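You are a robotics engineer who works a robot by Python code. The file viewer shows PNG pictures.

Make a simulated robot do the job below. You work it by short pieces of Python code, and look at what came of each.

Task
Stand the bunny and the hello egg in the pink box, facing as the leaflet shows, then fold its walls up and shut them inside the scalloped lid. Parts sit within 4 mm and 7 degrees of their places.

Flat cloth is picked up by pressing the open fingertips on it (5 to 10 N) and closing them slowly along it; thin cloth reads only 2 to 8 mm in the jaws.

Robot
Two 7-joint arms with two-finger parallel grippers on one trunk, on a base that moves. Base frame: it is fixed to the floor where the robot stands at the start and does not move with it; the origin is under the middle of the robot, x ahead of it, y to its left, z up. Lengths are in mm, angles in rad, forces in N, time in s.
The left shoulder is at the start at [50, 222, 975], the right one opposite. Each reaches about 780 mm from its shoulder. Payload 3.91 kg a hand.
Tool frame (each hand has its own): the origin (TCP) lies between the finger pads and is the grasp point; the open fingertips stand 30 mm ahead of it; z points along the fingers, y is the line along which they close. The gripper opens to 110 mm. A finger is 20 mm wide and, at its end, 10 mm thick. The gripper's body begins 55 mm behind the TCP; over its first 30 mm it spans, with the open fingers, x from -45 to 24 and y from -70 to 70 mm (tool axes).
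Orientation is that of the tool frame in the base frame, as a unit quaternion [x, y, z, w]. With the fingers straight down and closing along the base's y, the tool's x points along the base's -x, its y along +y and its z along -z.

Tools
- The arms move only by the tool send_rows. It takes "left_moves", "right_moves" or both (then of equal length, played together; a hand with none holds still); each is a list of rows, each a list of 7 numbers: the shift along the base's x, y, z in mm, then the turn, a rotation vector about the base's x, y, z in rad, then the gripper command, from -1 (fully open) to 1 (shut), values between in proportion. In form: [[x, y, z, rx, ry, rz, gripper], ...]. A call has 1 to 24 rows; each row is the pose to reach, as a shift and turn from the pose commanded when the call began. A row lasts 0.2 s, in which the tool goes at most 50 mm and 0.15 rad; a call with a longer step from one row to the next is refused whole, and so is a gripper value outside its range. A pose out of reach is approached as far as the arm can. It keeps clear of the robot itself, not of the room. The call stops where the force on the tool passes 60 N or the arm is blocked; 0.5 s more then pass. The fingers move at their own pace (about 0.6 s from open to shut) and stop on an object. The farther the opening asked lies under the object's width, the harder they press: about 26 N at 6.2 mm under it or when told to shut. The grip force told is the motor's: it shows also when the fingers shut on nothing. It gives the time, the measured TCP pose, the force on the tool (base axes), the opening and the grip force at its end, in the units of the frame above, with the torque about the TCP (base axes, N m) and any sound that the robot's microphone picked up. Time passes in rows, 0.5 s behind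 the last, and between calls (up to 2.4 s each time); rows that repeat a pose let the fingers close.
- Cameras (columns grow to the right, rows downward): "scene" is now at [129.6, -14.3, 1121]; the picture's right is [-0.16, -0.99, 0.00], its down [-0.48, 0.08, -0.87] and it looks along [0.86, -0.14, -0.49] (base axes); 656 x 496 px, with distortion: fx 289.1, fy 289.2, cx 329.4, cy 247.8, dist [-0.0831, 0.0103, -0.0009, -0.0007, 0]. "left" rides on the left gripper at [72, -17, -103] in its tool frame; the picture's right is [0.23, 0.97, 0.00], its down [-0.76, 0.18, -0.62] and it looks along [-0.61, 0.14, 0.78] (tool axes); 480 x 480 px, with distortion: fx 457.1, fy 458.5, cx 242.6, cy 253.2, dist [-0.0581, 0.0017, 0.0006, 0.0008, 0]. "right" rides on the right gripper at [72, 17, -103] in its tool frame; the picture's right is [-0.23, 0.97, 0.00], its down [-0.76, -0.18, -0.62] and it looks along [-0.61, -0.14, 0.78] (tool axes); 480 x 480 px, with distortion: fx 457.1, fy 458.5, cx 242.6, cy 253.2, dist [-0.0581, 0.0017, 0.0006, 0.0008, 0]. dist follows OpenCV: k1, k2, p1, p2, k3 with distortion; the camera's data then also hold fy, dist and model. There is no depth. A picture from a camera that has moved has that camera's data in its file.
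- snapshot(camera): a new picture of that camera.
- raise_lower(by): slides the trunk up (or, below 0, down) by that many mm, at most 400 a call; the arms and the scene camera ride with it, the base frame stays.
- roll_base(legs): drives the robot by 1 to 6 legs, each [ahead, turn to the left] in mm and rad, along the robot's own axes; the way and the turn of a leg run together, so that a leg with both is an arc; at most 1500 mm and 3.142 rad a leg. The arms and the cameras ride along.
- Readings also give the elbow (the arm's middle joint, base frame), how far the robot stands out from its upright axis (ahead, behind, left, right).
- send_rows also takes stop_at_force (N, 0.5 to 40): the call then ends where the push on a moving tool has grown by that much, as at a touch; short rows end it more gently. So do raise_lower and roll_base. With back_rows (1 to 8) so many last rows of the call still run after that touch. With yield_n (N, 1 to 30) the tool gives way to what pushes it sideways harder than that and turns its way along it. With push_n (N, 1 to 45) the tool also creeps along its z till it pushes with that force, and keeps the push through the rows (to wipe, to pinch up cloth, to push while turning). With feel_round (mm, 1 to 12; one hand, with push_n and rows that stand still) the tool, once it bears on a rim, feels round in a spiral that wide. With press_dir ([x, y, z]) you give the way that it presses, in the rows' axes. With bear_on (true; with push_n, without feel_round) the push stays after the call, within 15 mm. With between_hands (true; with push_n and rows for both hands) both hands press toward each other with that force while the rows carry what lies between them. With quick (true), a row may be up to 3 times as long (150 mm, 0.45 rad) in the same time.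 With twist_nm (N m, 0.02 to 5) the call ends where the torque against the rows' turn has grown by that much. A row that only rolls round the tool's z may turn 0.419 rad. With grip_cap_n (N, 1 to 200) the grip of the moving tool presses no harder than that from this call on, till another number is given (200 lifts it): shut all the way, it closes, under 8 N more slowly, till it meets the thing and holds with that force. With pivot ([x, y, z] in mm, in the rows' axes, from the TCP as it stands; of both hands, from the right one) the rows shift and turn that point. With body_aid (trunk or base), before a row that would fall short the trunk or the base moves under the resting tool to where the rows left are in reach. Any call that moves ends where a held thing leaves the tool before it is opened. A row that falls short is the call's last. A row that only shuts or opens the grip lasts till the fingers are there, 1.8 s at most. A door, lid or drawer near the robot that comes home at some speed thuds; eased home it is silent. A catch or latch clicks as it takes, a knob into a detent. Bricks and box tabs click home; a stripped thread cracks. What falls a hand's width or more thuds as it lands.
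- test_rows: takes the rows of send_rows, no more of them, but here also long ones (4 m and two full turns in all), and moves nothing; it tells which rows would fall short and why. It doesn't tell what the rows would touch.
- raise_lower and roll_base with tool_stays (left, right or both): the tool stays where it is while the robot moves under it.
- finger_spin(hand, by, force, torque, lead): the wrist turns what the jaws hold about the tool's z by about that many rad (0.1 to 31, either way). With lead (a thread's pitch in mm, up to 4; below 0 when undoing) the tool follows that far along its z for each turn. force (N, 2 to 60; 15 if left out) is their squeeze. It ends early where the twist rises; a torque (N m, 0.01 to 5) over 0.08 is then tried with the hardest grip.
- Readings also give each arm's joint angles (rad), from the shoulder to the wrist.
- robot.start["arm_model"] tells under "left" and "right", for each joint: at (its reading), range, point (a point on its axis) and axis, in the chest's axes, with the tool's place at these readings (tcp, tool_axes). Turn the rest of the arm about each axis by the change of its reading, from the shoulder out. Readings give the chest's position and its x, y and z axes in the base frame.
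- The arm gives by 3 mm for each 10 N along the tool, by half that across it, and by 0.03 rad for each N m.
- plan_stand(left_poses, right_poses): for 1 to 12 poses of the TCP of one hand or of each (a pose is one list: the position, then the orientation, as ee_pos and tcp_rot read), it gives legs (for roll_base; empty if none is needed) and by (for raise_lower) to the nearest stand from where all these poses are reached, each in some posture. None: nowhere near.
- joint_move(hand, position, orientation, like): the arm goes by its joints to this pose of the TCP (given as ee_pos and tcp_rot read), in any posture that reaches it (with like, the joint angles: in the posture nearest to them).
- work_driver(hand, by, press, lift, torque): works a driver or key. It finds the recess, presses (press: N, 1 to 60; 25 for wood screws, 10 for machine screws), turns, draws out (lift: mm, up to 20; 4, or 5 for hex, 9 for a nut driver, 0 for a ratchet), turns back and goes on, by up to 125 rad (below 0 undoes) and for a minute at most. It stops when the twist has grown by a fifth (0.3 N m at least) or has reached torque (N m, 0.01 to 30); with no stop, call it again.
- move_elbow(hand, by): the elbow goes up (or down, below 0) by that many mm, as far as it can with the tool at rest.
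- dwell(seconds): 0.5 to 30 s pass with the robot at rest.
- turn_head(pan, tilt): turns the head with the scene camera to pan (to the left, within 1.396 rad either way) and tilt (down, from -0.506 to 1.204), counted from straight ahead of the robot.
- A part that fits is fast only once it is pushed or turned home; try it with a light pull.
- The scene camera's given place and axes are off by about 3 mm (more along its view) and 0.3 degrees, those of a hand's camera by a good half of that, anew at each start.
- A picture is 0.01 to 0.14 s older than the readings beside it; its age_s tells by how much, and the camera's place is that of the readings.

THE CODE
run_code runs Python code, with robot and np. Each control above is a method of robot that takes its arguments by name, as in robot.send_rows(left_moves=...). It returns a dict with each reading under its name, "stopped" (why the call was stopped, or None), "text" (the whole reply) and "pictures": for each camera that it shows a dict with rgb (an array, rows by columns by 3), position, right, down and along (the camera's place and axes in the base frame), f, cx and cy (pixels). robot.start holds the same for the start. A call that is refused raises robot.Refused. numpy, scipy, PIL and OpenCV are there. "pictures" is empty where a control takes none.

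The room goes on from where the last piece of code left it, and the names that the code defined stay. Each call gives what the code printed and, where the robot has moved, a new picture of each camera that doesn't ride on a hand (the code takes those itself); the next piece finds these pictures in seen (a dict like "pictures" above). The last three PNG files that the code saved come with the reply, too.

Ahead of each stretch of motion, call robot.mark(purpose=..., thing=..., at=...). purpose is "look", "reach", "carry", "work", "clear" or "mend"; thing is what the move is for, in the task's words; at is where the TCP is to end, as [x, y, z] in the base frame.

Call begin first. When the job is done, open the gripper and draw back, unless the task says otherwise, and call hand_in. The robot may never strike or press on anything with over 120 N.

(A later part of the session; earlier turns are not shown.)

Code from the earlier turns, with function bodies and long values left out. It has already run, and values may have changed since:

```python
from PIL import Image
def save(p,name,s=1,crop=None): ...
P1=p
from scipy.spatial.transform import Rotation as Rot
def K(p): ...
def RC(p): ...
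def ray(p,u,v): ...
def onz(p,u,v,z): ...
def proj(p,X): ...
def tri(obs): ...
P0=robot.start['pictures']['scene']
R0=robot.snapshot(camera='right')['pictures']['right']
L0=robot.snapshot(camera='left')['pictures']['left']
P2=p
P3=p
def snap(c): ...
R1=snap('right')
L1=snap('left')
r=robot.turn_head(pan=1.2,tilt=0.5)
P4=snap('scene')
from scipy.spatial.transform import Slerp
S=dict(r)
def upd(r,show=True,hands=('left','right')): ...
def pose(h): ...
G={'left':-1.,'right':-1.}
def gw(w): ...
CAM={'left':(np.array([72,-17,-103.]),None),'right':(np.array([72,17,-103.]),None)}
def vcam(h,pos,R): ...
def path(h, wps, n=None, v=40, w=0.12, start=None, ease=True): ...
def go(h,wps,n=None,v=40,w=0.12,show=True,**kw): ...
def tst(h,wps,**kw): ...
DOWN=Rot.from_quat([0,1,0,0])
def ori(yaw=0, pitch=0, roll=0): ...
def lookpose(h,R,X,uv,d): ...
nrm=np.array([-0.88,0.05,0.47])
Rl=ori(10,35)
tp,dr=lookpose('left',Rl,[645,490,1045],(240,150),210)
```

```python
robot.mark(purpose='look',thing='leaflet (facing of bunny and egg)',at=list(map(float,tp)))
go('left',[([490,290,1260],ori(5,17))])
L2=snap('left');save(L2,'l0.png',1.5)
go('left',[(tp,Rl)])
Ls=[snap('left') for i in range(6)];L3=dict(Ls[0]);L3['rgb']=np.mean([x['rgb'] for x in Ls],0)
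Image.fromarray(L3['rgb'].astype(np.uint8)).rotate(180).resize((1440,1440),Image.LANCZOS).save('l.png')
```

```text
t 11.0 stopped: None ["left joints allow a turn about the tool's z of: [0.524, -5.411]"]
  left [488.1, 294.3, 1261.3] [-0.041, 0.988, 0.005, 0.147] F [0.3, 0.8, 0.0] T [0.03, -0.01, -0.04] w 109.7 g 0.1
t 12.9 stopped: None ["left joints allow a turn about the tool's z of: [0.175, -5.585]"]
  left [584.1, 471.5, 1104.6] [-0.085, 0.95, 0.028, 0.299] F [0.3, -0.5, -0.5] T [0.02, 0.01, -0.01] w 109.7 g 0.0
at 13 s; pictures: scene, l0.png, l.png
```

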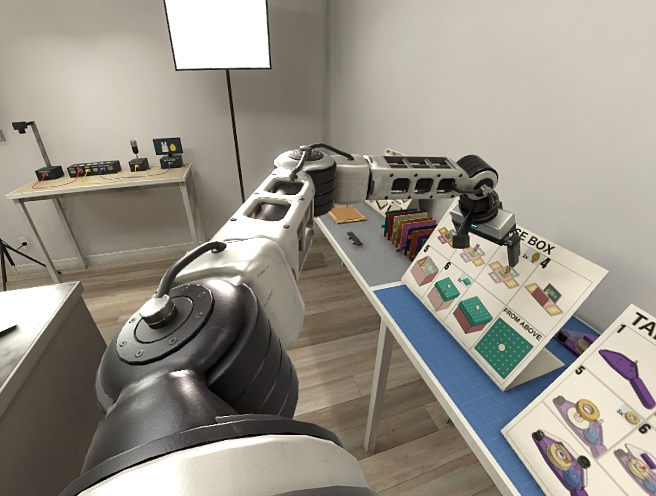

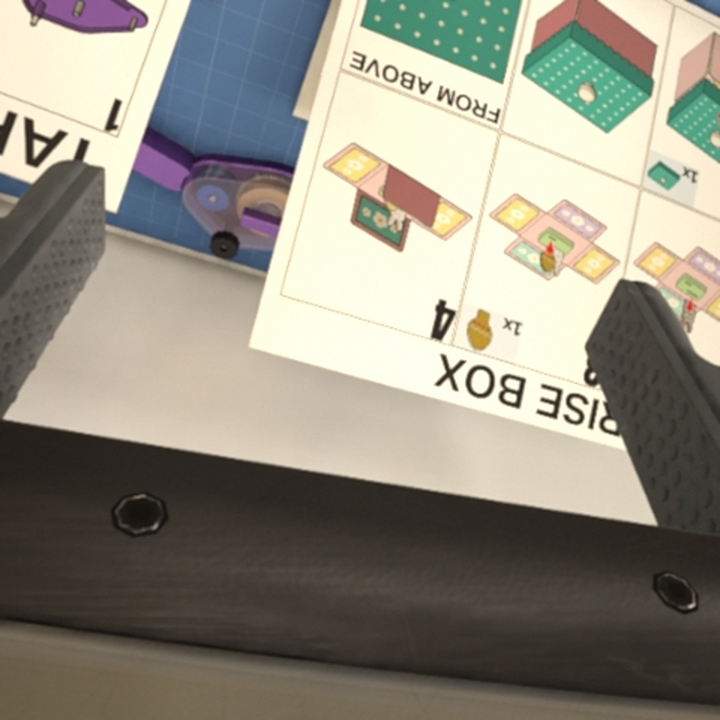

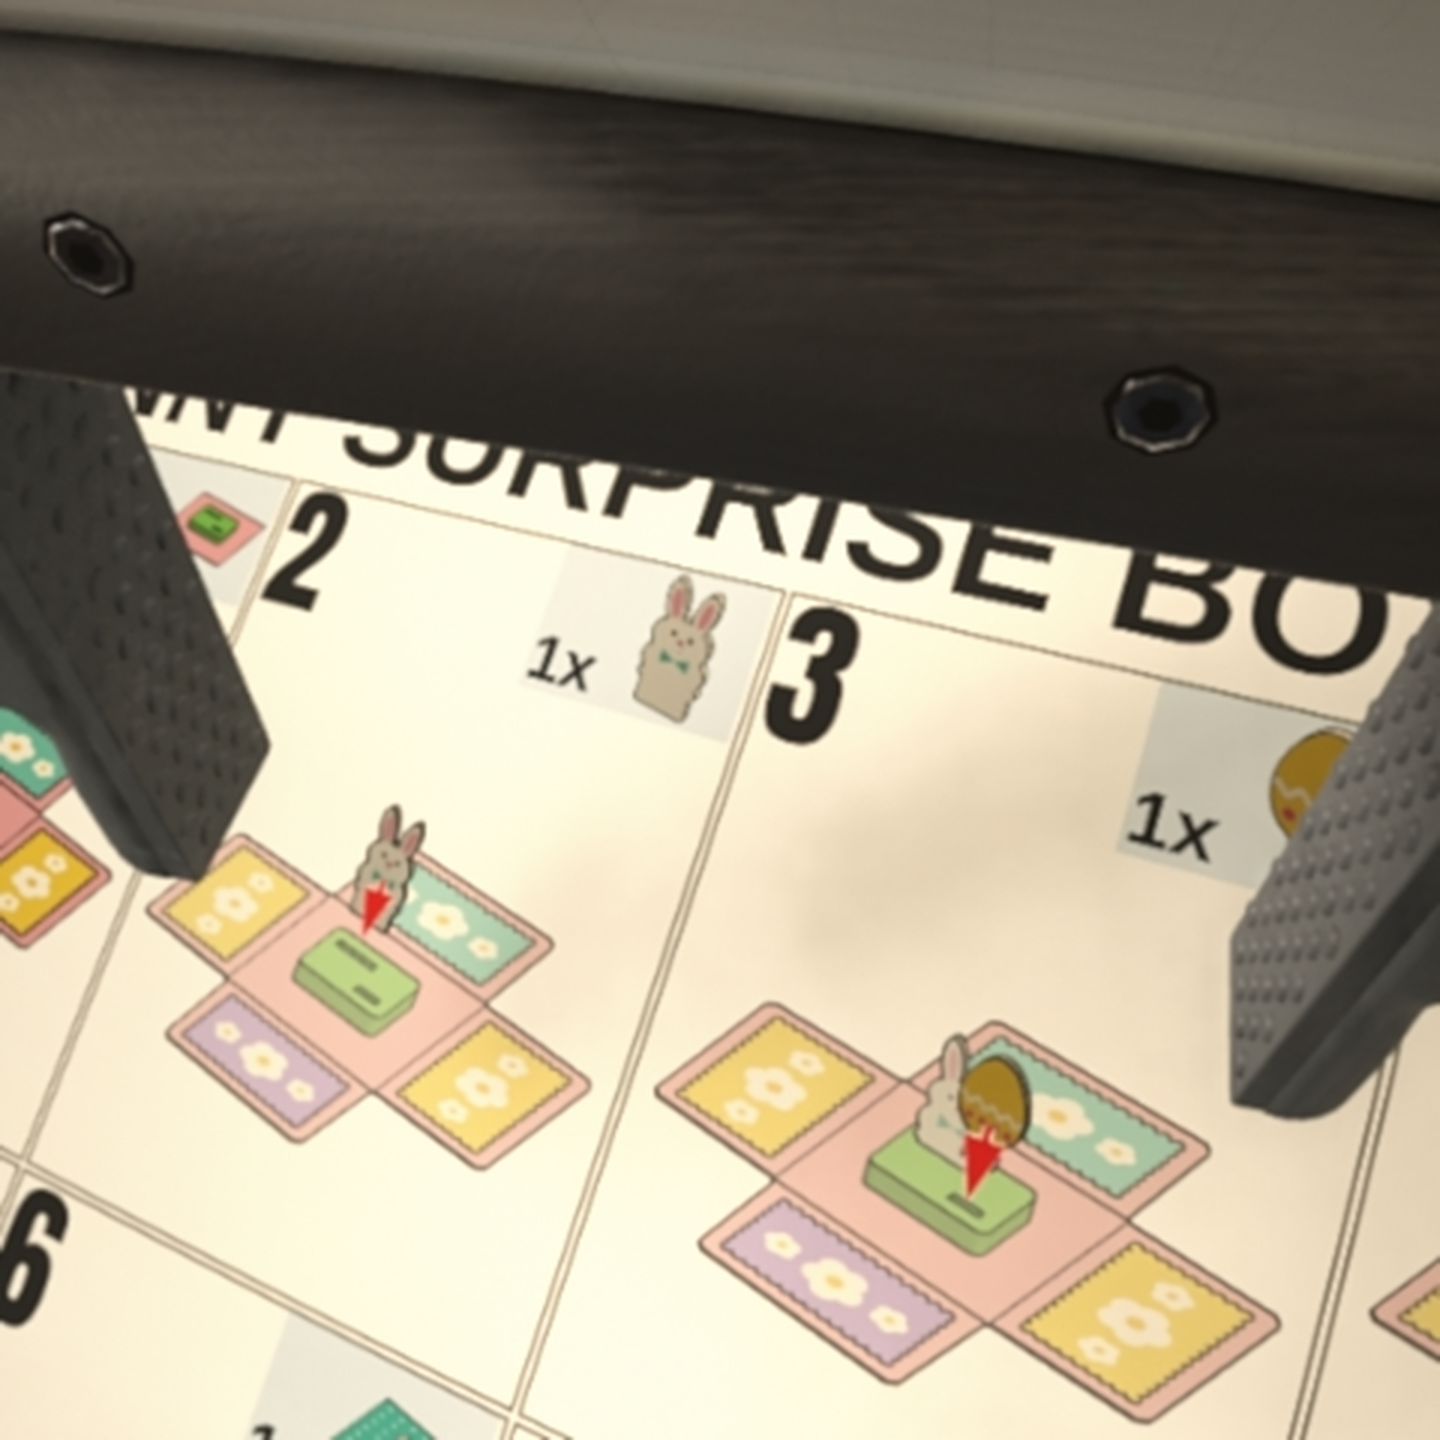

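```python
for z in(850,900,950):
  print(z,[onz(P4,*uv,z).round() for uv in[(81,281),(0,290),(0,383)]])
print([onz(P4,*uv,0).round() for uv in[(366,451),(100,262),(195,245)]])
print([onz(P4,*uv,850).round() for uv in[(368,288),(318,222),(353,240),(347,214)]])
print([onz(P1,*uv,0).round() for uv in[(265,440),(335,377)]])
save(snap('scene'),'a.png',5,(290,140,470,300))
print(S['stands out'],S['left_joint angles'])
```

```text
850 [array([-433., 1076.,  850.]), array([-696., 1112.,  850.]), array([-480.,  672.,  850.])]
900 [array([-386.,  983.,  900.]), array([-624., 1016.,  900.]), array([-428.,  617.,  900.])]
950 [array([-338.,  890.,  950.]), array([-551.,  919.,  950.]), array([-376.,  562.,  950.])]
[array([458., 629.,   0.]), array([-1173.,  2975.,     0.]), array([-289., 3007.,    0.])]
[array([442., 711., 850.]), array([ 465., 1245.,  850.]), array([ 537., 1022.,  850.]), array([ 630., 1286.,  850.])]
[array([470., 636.,   0.]), array([876., 601.,   0.])]
[620.0, 293.0, 545.0, 492.0] [1.831, 1.133, -1.866, 1.333, -1.702, 0.974, -2.698]
at 13 s; pictures: a.png
```

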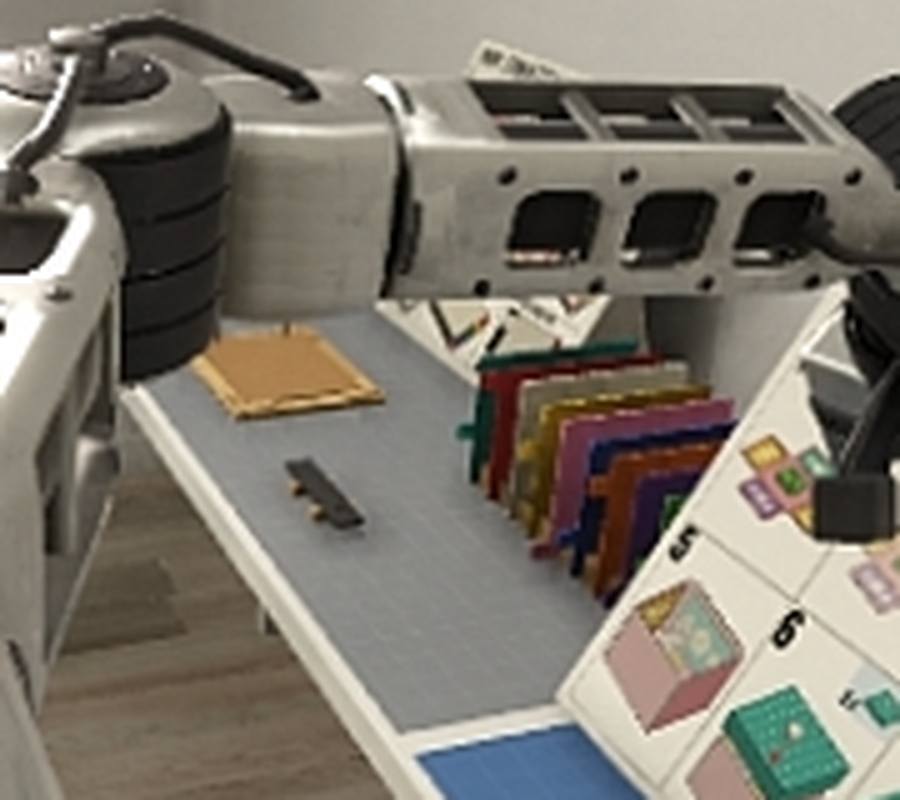

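```python
robot.mark(purpose='look',thing='bunny, hello egg and lid (behind the leaflet)',at=[540,90,1345])
wp=[([540,380,1210],ori(5,22)),([540,90,1345],ori(-15,0))]
tst('left',wp)
go('left',wp)
L4=snap('left');save(L4,'l.png',2)
```

```text
left hand would fall short: row 13 (row 13: joint 6, 7 at its end (1 is at the shoulder); short by 7.0 mm and 0.017 rad; no clear posture reaches the last pose from here; it does with the base 100.0 mm ahead and 0.0 to the left; it does with the tool turned by [-0.07, -0.244, 0.0] rad about the base axes; with body_aid the robot looks for a place from which the rows are in reach)
t 16.1 stopped: None ['left hand out of reach, approached as far as the arm can: row 13 (row 13: joint 6, 7 at its end (1 is at the shoulder); short by 10.0 mm and 0.017 rad)', "left joints allow a turn about the tool's z of: [0.0, -5.934]"]
  left [541.7, 94.8, 1341.1] [0.123, 0.992, 0.0, 0.007] F [1.1, -0.7, -0.8] T [0.01, -0.01, 0.0] w 109.7 g 0.1
at 16 s; pictures: scene, l.png
```

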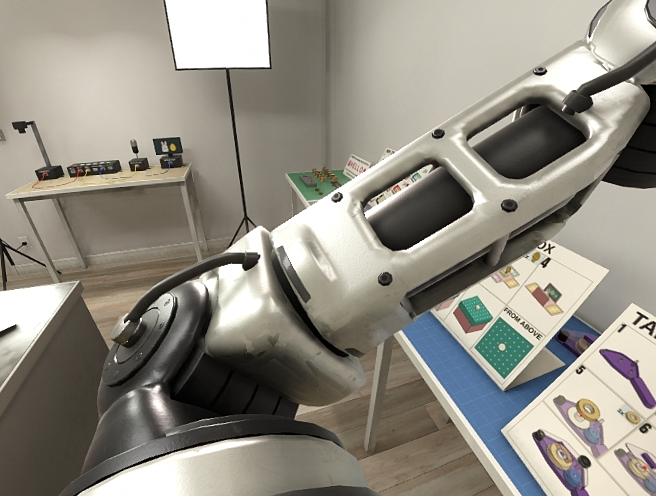

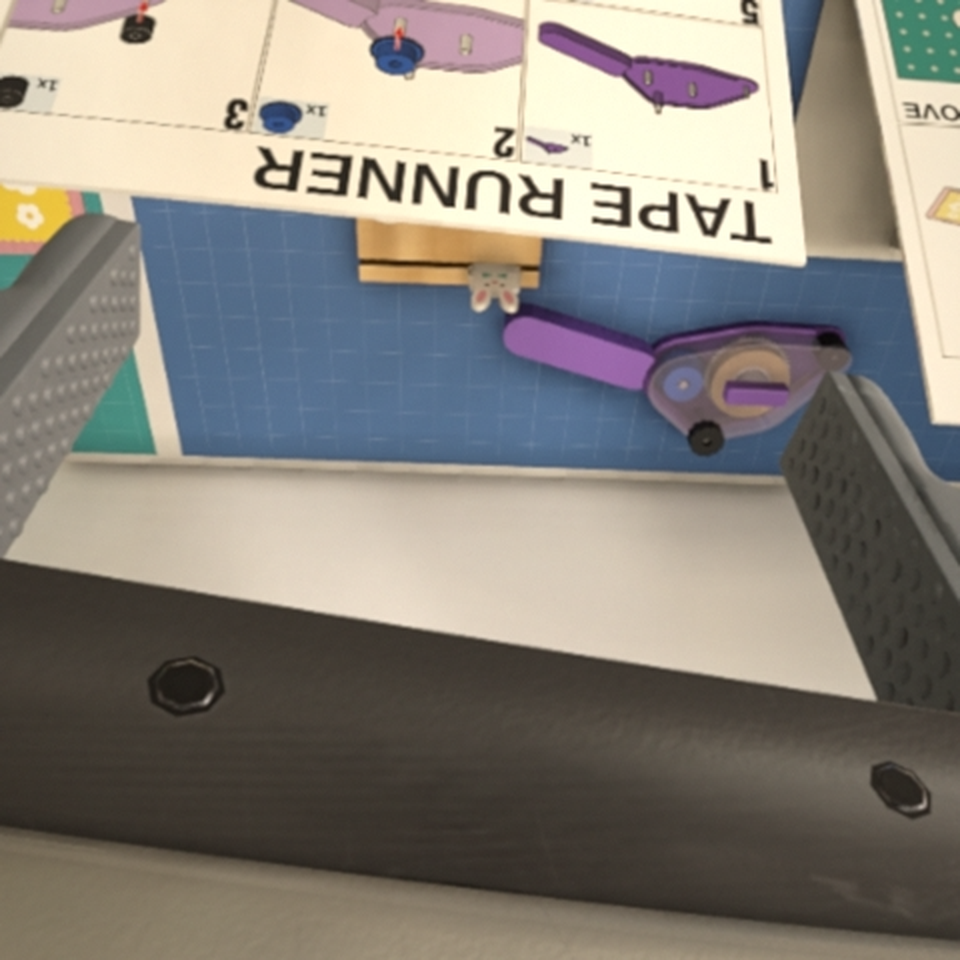

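```python
print('bunny',onz(L4,247,133,870),'rack',[onz(L4,*uv,866).round() for uv in[(180,141),(269,144),(178,109),(271,118)]])
print('runner',[onz(L4,*uv,866).round() for uv in[(252,165),(425,178),(353,226)]])
print('B stand',onz(L4,449,130,848),'table back',onz(L4,90,231,848),onz(L4,380,242,848))
print('TR top-left',tri([(L4,402.5,132.5),(L1,297,306),(P2,420.5,261.5)]))
print('box',[onz(R1,u/2,v/2,850).round() for u,v in[(362,351),(507,332),(382,436),(523,416),(414,541),(544,526),(433,605),(551,591),(293,450),(328,552)]])
print('left flap far corner',onz(L4,0,128,850),onz(L4,39,96,850))
save(L4,'a.png',6,(150,80,330,200))
save(snap('scene'),'b.png',8,(275,135,405,225))
AM=robot.start['arm_model']
def chest():
    return np.array(S['chest position'],float),np.array(S['chest axes'],float).T
def fk(h,q,ch=None):
    m=AM[h];cp,cR=ch if ch else chest()
    R=np.eye(3);t=np.zeros(3);pts=[];axs=[]
    for i in range(7):
        p=np.array(m['point'][i]);a=np.array(m['axis'][i]);a=a/np.linalg.norm(a)
        pts.append(R@p+t);axs.append(R@a)
        th=q[i]-m['at'][i];Kx=np.array([[0,-a[2],a[1]],[a[2],0,-a[0]],[-a[1],a[0],0]])
        Ri=np.eye(3)+np.sin(th)*Kx+(1-np.cos(th))*Kx@Kx
        t=R@(p-Ri@p)+t;R=R@Ri
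    return cR@(R@np.array(m['tcp'])+t)+cp,cR@R@np.array(m['tool_axes']).T,np.array(pts)@cR.T+cp,np.array(axs)@cR.T
for h in('left','right'):
    o=fk(h,S[h+'_joint angles']);print(h,S[h+'_joint angles'],o[0],S[h+'_ee_pos'],S[h+'_elbow']);print(o[2]);print(np.linalg.norm(np.diff(o[2],axis=0),axis=1))
print(fk('right',np.zeros(7),(np.zeros(3),np.eye(3))))
print(S['chest position'],S['trunk travel left (down, up)'])
```

```text
bunny [729.448  98.485 870.   ] rack [array([741.,   7., 866.]), array([748., 129., 866.]), array([696.,   8., 866.]), array([711., 131., 866.])]
runner [array([780., 105., 866.]), array([804., 357., 866.]), array([889., 263., 866.])]
B stand [737.461 381.749 848.   ] table back [ 904.555 -159.93   848.   ] [935.098 317.701 848.   ]
TR top-left (array([ 618.1,  215.8, 1116.4]), [2.0, 1.2, 3.1])
box [array([ 518., -357.,  850.]), array([ 528., -245.,  850.]), array([ 598., -365.,  850.]), array([ 605., -248.,  850.]), array([ 714., -371.,  850.]), array([ 723., -253.,  850.]), array([ 795., -375.,  850.]), array([ 803., -262.,  850.]), array([ 594., -442.,  850.]), array([ 709., -451.,  850.])]
left flap far corner [ 722.125 -247.404  850.   ] [ 678.935 -178.51   850.   ]
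left [2.171, -0.096, -1.995, 0.271, -0.951, 2.011, -3.007] [ 542.021   95.987 1341.896] [541.7, 94.8, 1341.1] [297.9, 174.3, 1395.3]
[[  50.3    158.    1235.874]
 [  50.3    222.4   1235.868]
 [ 123.67   213.92  1286.062]
 [ 298.047  175.806 1395.314]
 [ 376.202  161.837 1446.199]
 [ 539.588   96.242 1531.881]
 [ 540.318   96.209 1476.885]]
[ 64.4    89.3   209.275  94.301 195.804  55.   ]
right [2.656, 0.82, -1.723, 1.791, -0.665, 2.009, -2.016] [ 275.036 -202.207 1372.852] [276.2, -202.7, 1372.5] [156.0, -425.2, 1425.6]
[[  50.3   -157.6   1235.906]
 [  50.3   -222.    1235.912]
 [  78.766 -287.34  1289.729]
 [ 154.549 -426.143 1426.824]
 [ 198.788 -362.067 1480.082]
 [ 275.272 -201.885 1562.851]
 [ 275.204 -201.978 1507.852]]
[ 64.4    89.308 209.295  94.335 195.855  55.   ]
(array([  50.034, -222.377, -775.688]), array([[-1.,  0.,  0.],
       [ 0.,  1., -0.],
       [-0., -0., -1.]]), array([[  50.   , -157.8  ,    0.   ],
       [  50.   , -222.2  ,    0.   ],
       [  49.95 , -222.271,  -89.308],
       [  69.978, -222.305, -297.642],
       [  49.979, -222.349, -389.833],
       [  50.008, -222.341, -585.688],
       [  50.026, -222.334, -640.688]]), array([[ 0., -1.,  0.],
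       [-1.,  0.,  0.],
       [-0., -0., -1.],
       [-0., -1., -0.],
       [ 0.,  0., -1.],
       [-0., -1., -0.],
       [ 0., -0., -1.]]))
[0.3, 0.2, 1235.9] [-477.0, 6.0]
at 16 s; pictures: a.png, b.png
```

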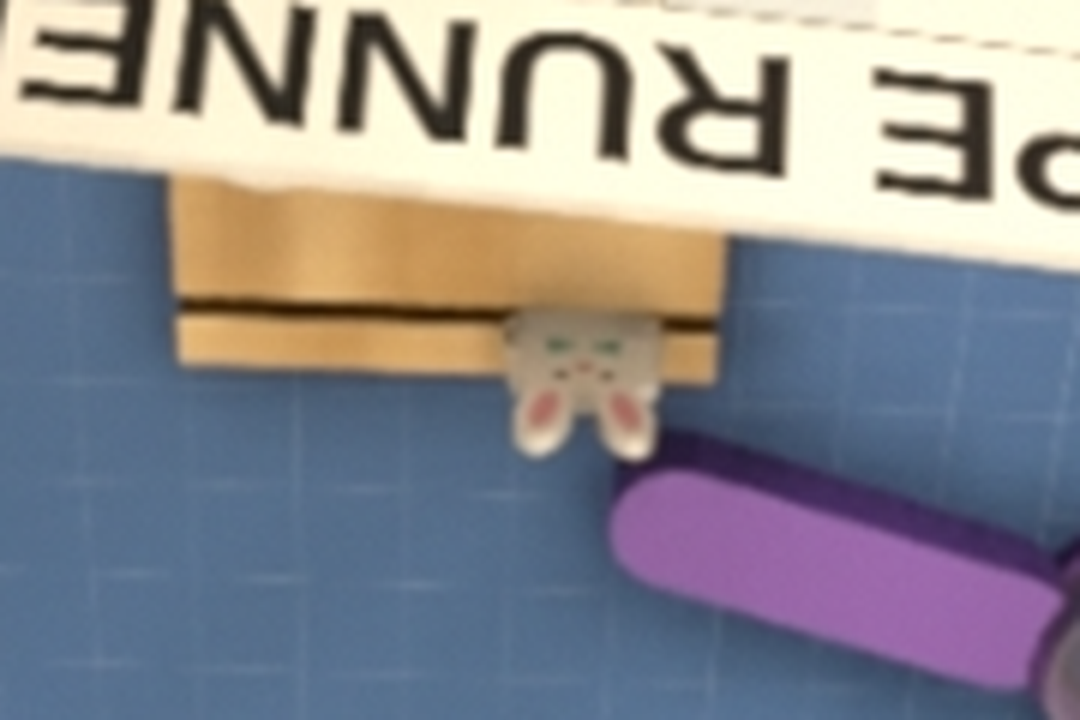

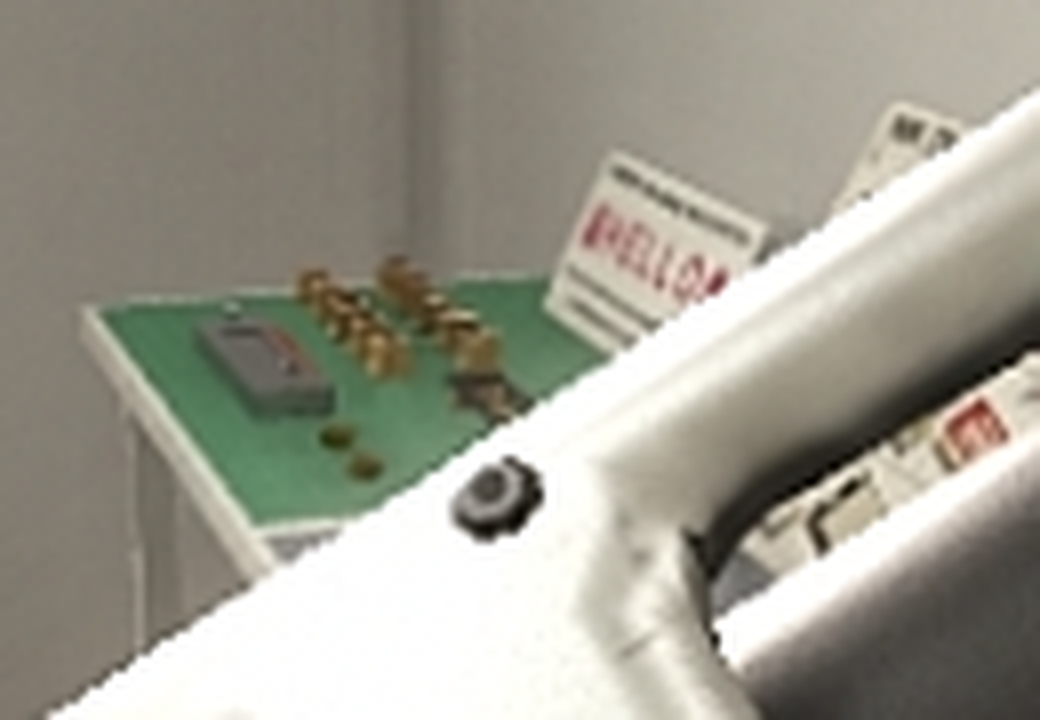

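```python
def RX(a): return Rot.from_euler('x',a,degrees=True)
def RY(a): return Rot.from_euler('y',a,degrees=True)
def RZ(a): return Rot.from_euler('z',a,degrees=True)
def ok(h,wps,**kw):
    t=robot.test_rows(**{h+'_moves':path(h,wps,**kw)})['text']
    if 'every row' not in t: print(t)
    return 'every row' in t
wp=[([660,280,1230],RX(8)*RY(-22)*RZ(80)*DOWN)]
if ok('left',wp):
    robot.mark(purpose='look',thing='scalloped lid',at=[660,280,1230])
    go('left',wp)
    L5=snap('left');save(L5,'l.png',2);print(S['left_joint angles'],S['left_elbow'])
```

```text
t 19.6 stopped: None ["left joints allow a turn about the tool's z of: [1.396, -4.538]"]
  left [659.3, 285.2, 1229.2] [-0.617, 0.76, -0.07, 0.191] F [0.1, 0.2, 0.2] T [0.0, -0.02, 0.02] w 109.7 g 0.1
[2.068, 0.344, -2.194, 0.682, -1.166, 1.332, -1.539] [307.6, 310.0, 1359.3]
at 20 s; pictures: scene, l.png
```

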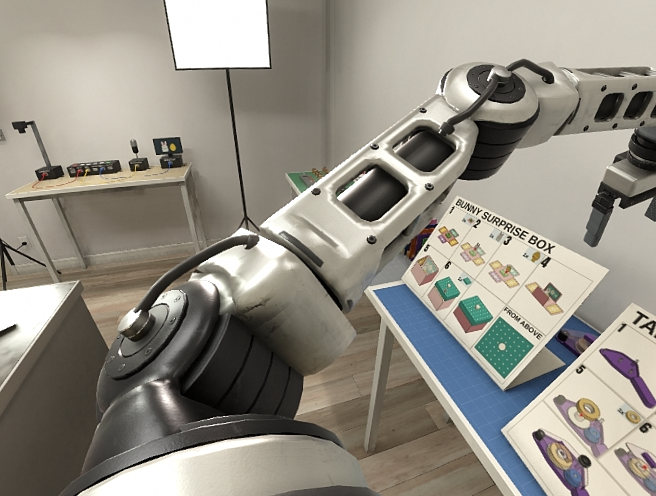

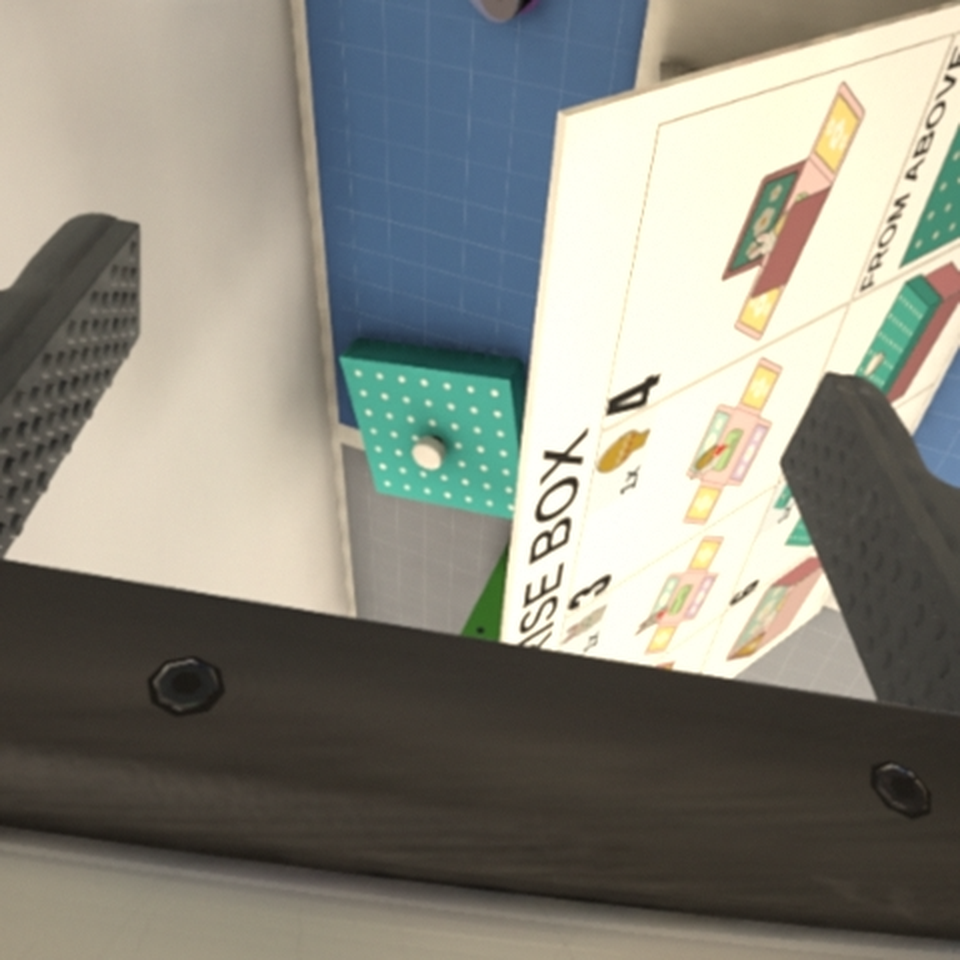

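```python
for z in(873,880):
  print([onz(L5,u/2,v/2,z).round() for u,v in[(340,358),(511,378),(378,491)]])
print('bottom',[onz(L5,u/2,v/2,850).round() for u,v in[(358,340),(523,360)]])
print('knob',onz(L5,214,227,900),onz(L5,214,227,910))
print('wall',[onz(L5,u/2,v/2,848).round() for u,v in[(293,20),(331,430),(347,610)]])
print('foot',[onz(L5,u/2,v/2,850).round() for u,v in[(645,5),(636,85),(663,65)]])
print('B top right',tri([(L5,282,57),(L2,250/1.5,347/1.5),(P2,402.5,240),(P4,608,270)]))
print('B top left',tri([(P1,273.5,112),(P2,279.5,204),(P4,456.5,196)]))
print('B bot right',tri([(L1,352,135.5),(P1,363,264),(P4,504,388)]))
R1=snap('right')
save(R1,'a.png',6,(130,150,310,320))
save(P3,'b.png',10,(300,220,410,330))
save(R0,'c.png',8,(90,210,320,340))
```

```text
[array([916., 586., 873.]), array([788., 566., 873.]), array([898., 710., 873.])]
[array([912., 579., 880.]), array([785., 560., 880.]), array([894., 702., 880.])]
bottom [array([914., 585., 850.]), array([788., 567., 850.])]
knob [837.765 626.552 900.   ] [832.628 616.191 910.   ]
wall [array([933., 372., 848.]), array([951., 684., 848.]), array([967., 928., 848.])]
foot [array([733., 341., 850.]), array([733., 379., 850.]), array([720., 367., 850.])]
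B top right (array([ 687.3,  281.5, 1118.6]), [1.7, 3.0, 1.3, 4.0])
B top left (array([ 695.7,  686.4, 1123.8]), [0.2, 1.6, 1.4])
B bot right (array([532.8, 290.7, 862.2]), [1.7, 2.9, 4.2])
at 20 s; pictures: a.png, b.png, c.png
```

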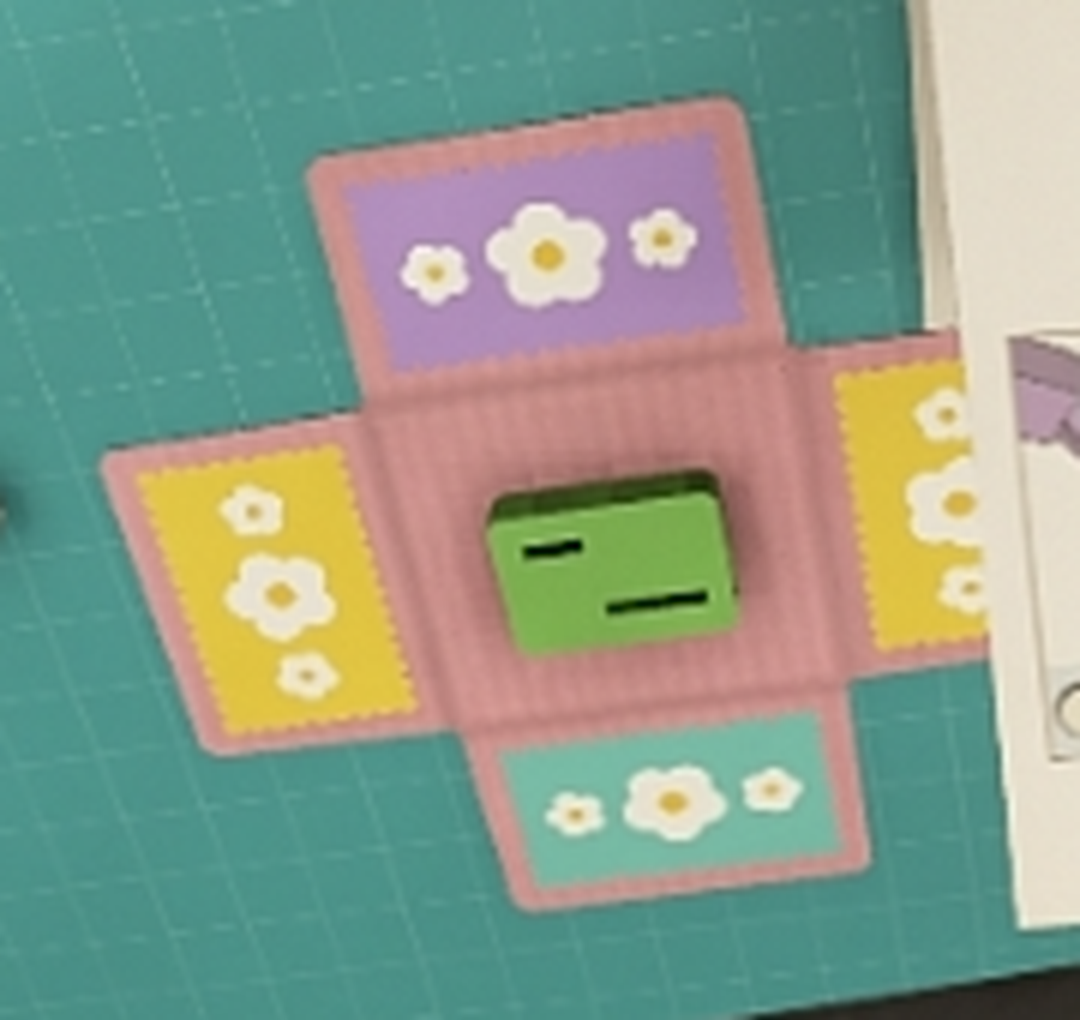

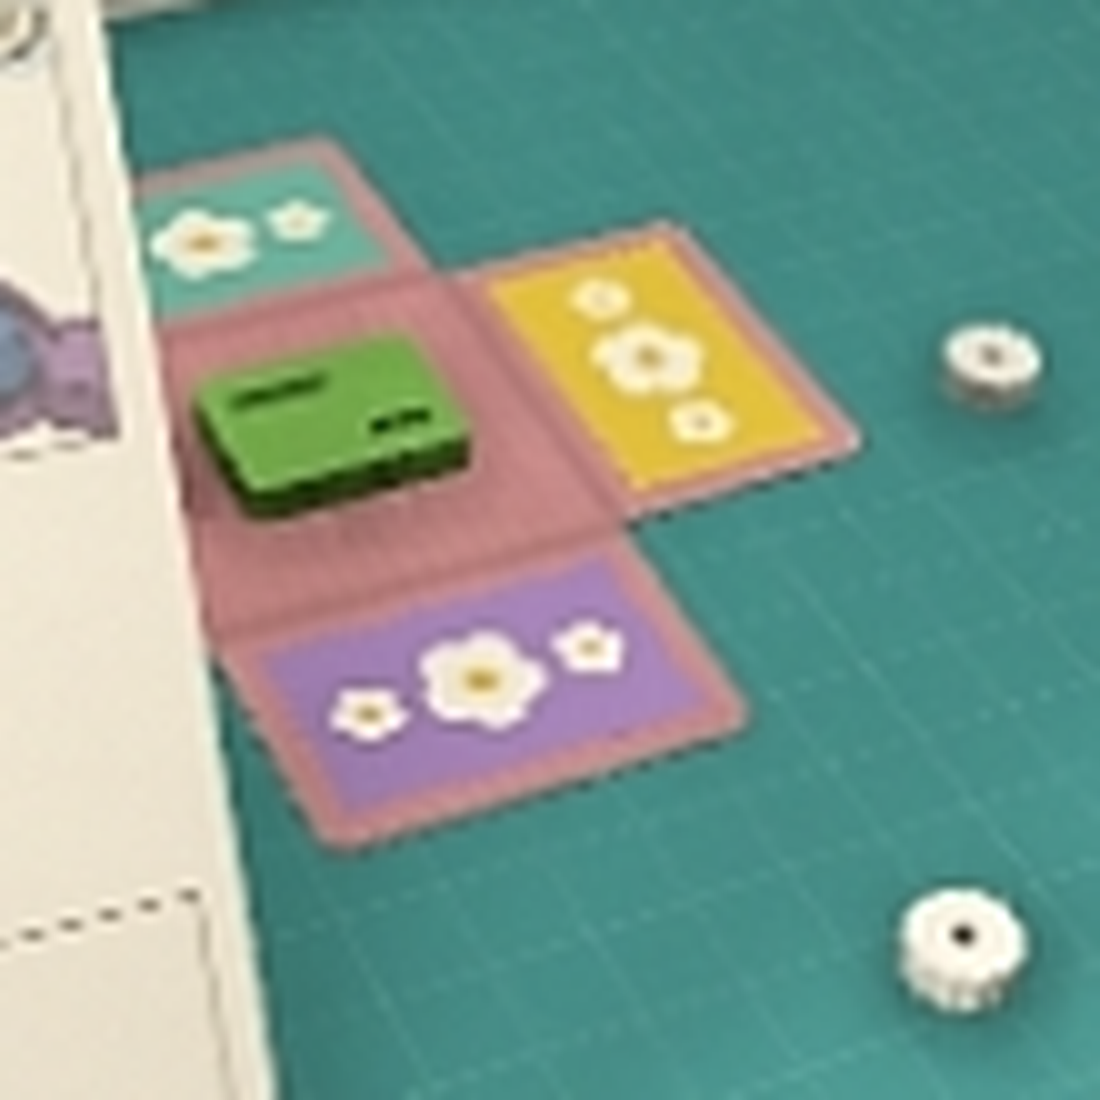

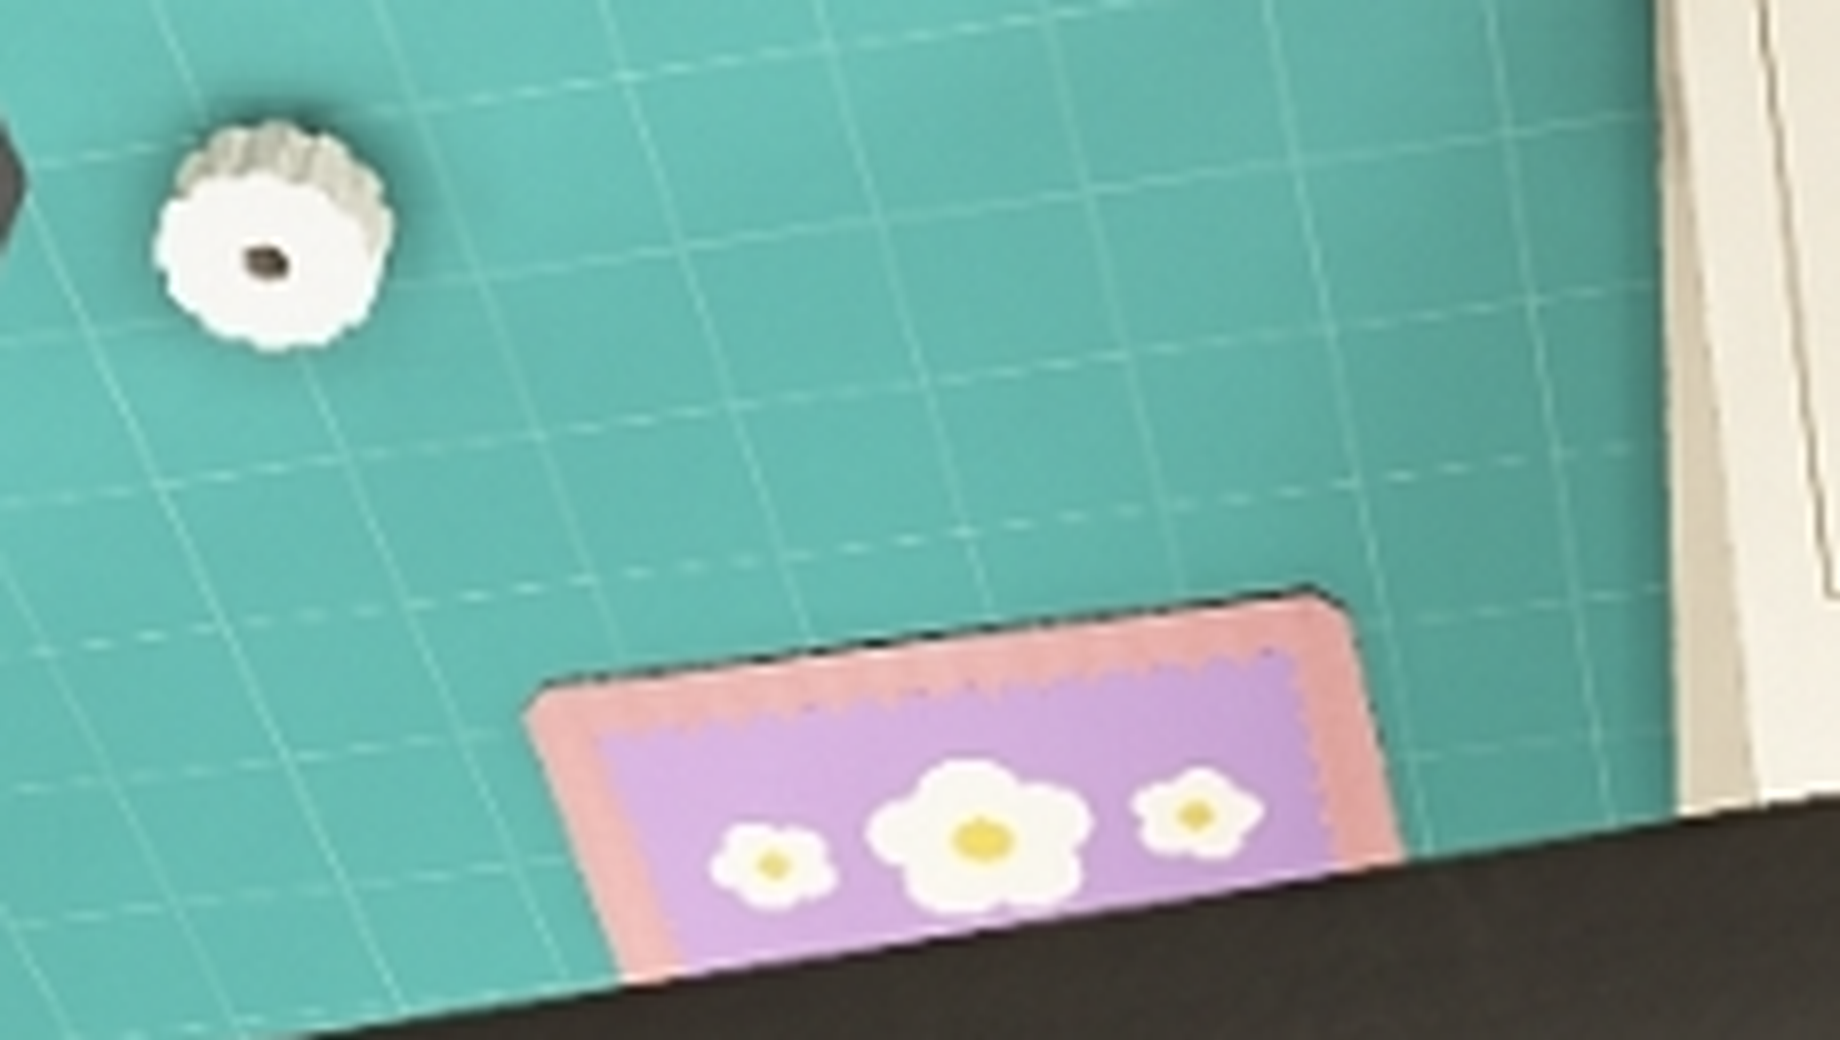

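```python
def U(crop,s): return lambda u,v:(crop[0]+u/s-0.5,crop[1]+v/s-0.5)
a=U((130,150),6);b=U((300,220),10);c=U((90,210),8)
print('front big',tri([(R1,*a(547,256)),(P3,*b(481,680)),(R0,*c(983,840))]))
print('front r',tri([(R1,*a(435,273)),(P3,*b(591,648)),(R0,*c(773,865))]))
print('front l',tri([(R1,*a(662,238)),(P3,*b(369,713)),(R0,*c(1195,816))]))
print('knob',tri([(R1,161.7,129),(P3,*b(963,935)),(R0,*c(266,261))]))
for z in (848,852):
  print(z,[onz(R1,*a(*uv),z).round(1) for uv in[(547,256),(672,802),(280,595),(958,502)]])
  g=[onz(R0,*c(*uv),z) for uv in[(163,486),(1531,301)]];print('grid',np.linalg.norm(g[0]-g[1])/7,g)
save(P0,'b.png',10,(410,195,540,300))
print(S['stands out'])
```

```text
front big (array([ 561.8, -304.5,  851.7]), [1.4, 2.2, 2.2])
front r (array([ 559.5, -334.8,  852.2]), [1.1, 2.2, 2.3])
front l (array([ 563. , -273.7,  852.6]), [1.5, 2.2, 2.3])
knob (array([ 435.9, -359. ,  860.9]), [0.8, 2.2, 2.8])
848 [array([ 562.4, -305.6,  848. ]), array([ 759.6, -317.5,  848. ]), array([ 654.9, -410.3,  848. ]), array([ 666.5, -212.6,  848. ])]
grid 26.170938533558733 [array([ 478.165, -396.365,  848.   ]), array([ 488.965, -213.487,  848.   ])]
852 [array([ 560.1, -304.8,  852. ]), array([ 756.1, -316.7,  852. ]), array([ 652.1, -408.9,  852. ]), array([ 663.6, -212.5,  852. ])]
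grid 25.886317124819644 [array([ 475.165, -394.082,  852.   ]), array([ 485.847, -213.193,  852.   ])]
[732.0, 293.0, 375.0, 492.0]
at 20 s; pictures: b.png
```

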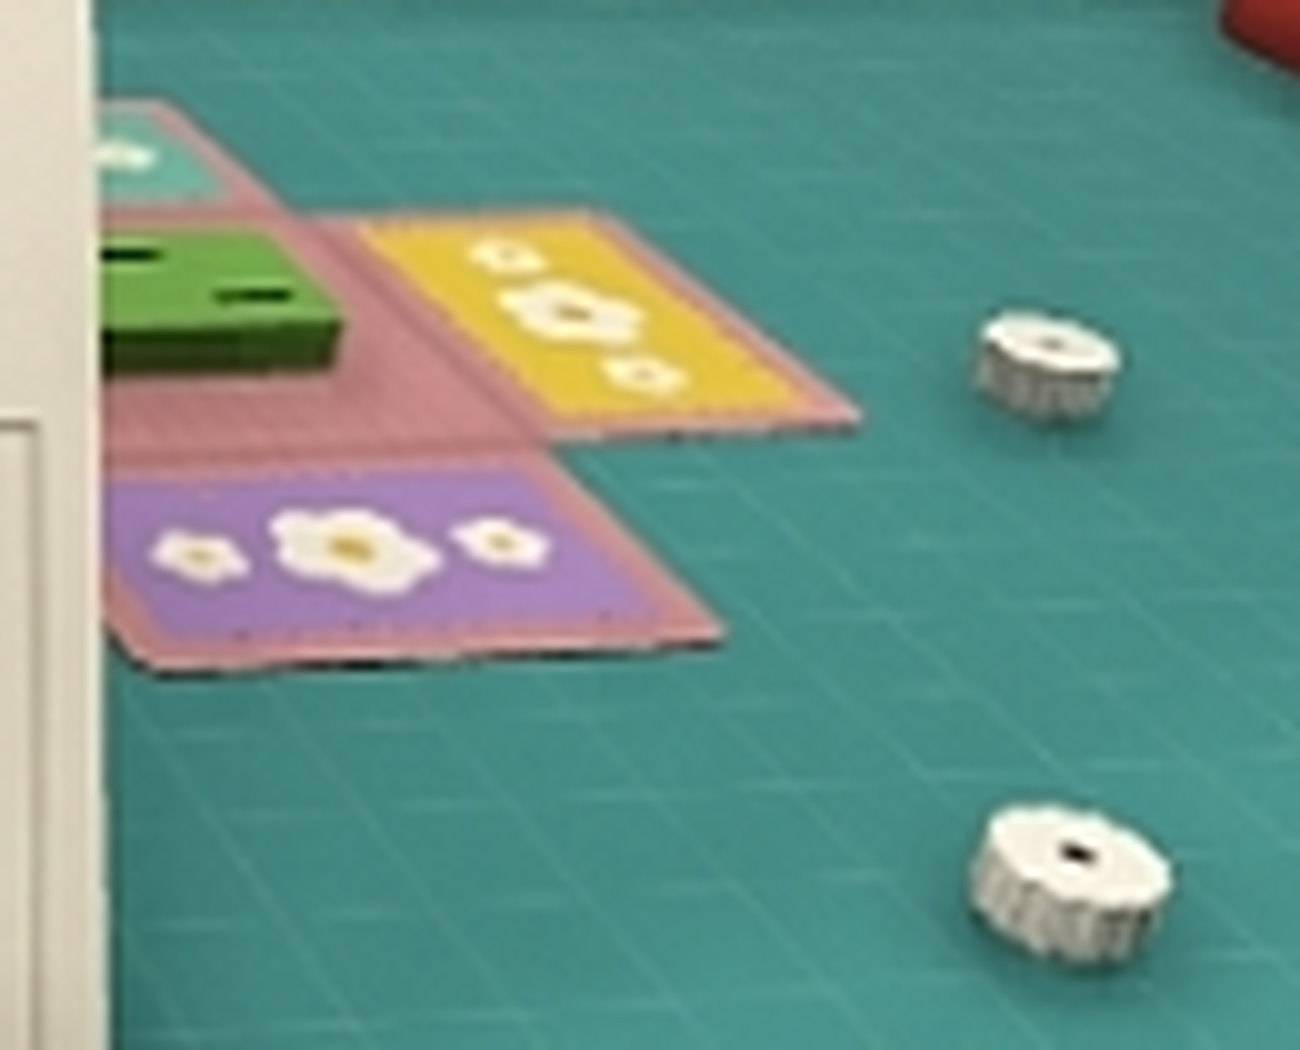

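```python
robot.mark(purpose='look',thing='room for the base at the table',at=[659,285,1229])
r=upd(robot.turn_head(pan=0.0,tilt=1.2),False)
P5=snap('scene'); save(P5,'s1.png',2);print(P5['position'],P5['along'])
print(robot.plan_stand(right_poses=[[840,630,912,*(RZ(0)*DOWN).as_quat()]])['text'])
print(robot.plan_stand(left_poses=[[840,630,912,*(RZ(90)*DOWN).as_quat()]])['text'])
for x in(730,800,850,900,950):
  print(x,robot.plan_stand(left_poses=[[x,100,1000,*(RZ(90)*DOWN).as_quat()]],right_poses=[[x-20,-300,1000,*(RZ(-90)*DOWN).as_quat()]])['text'])
```

```text
[  95.8    0.  1327.9] [ 0.361 -0.    -0.933]
legs: [[0.0, 1.03], [437.3, 0.0], [0.0, 0.541]]
by: 0.0
legs: [[0.0, 1.03], [437.3, 0.0], [0.0, -1.553]]
by: -100.0
730 legs: [[0.0, -0.321], [237.2, 0.0], [0.0, 0.321]]
by: 0.0
800 legs: [[0.0, -0.321], [237.2, 0.0], [0.0, 0.321]]
by: 0.0
850 legs: None
by: None
900 legs: None
by: None
950 legs: None
by: None
at 21 s; pictures: scene, s1.png
```

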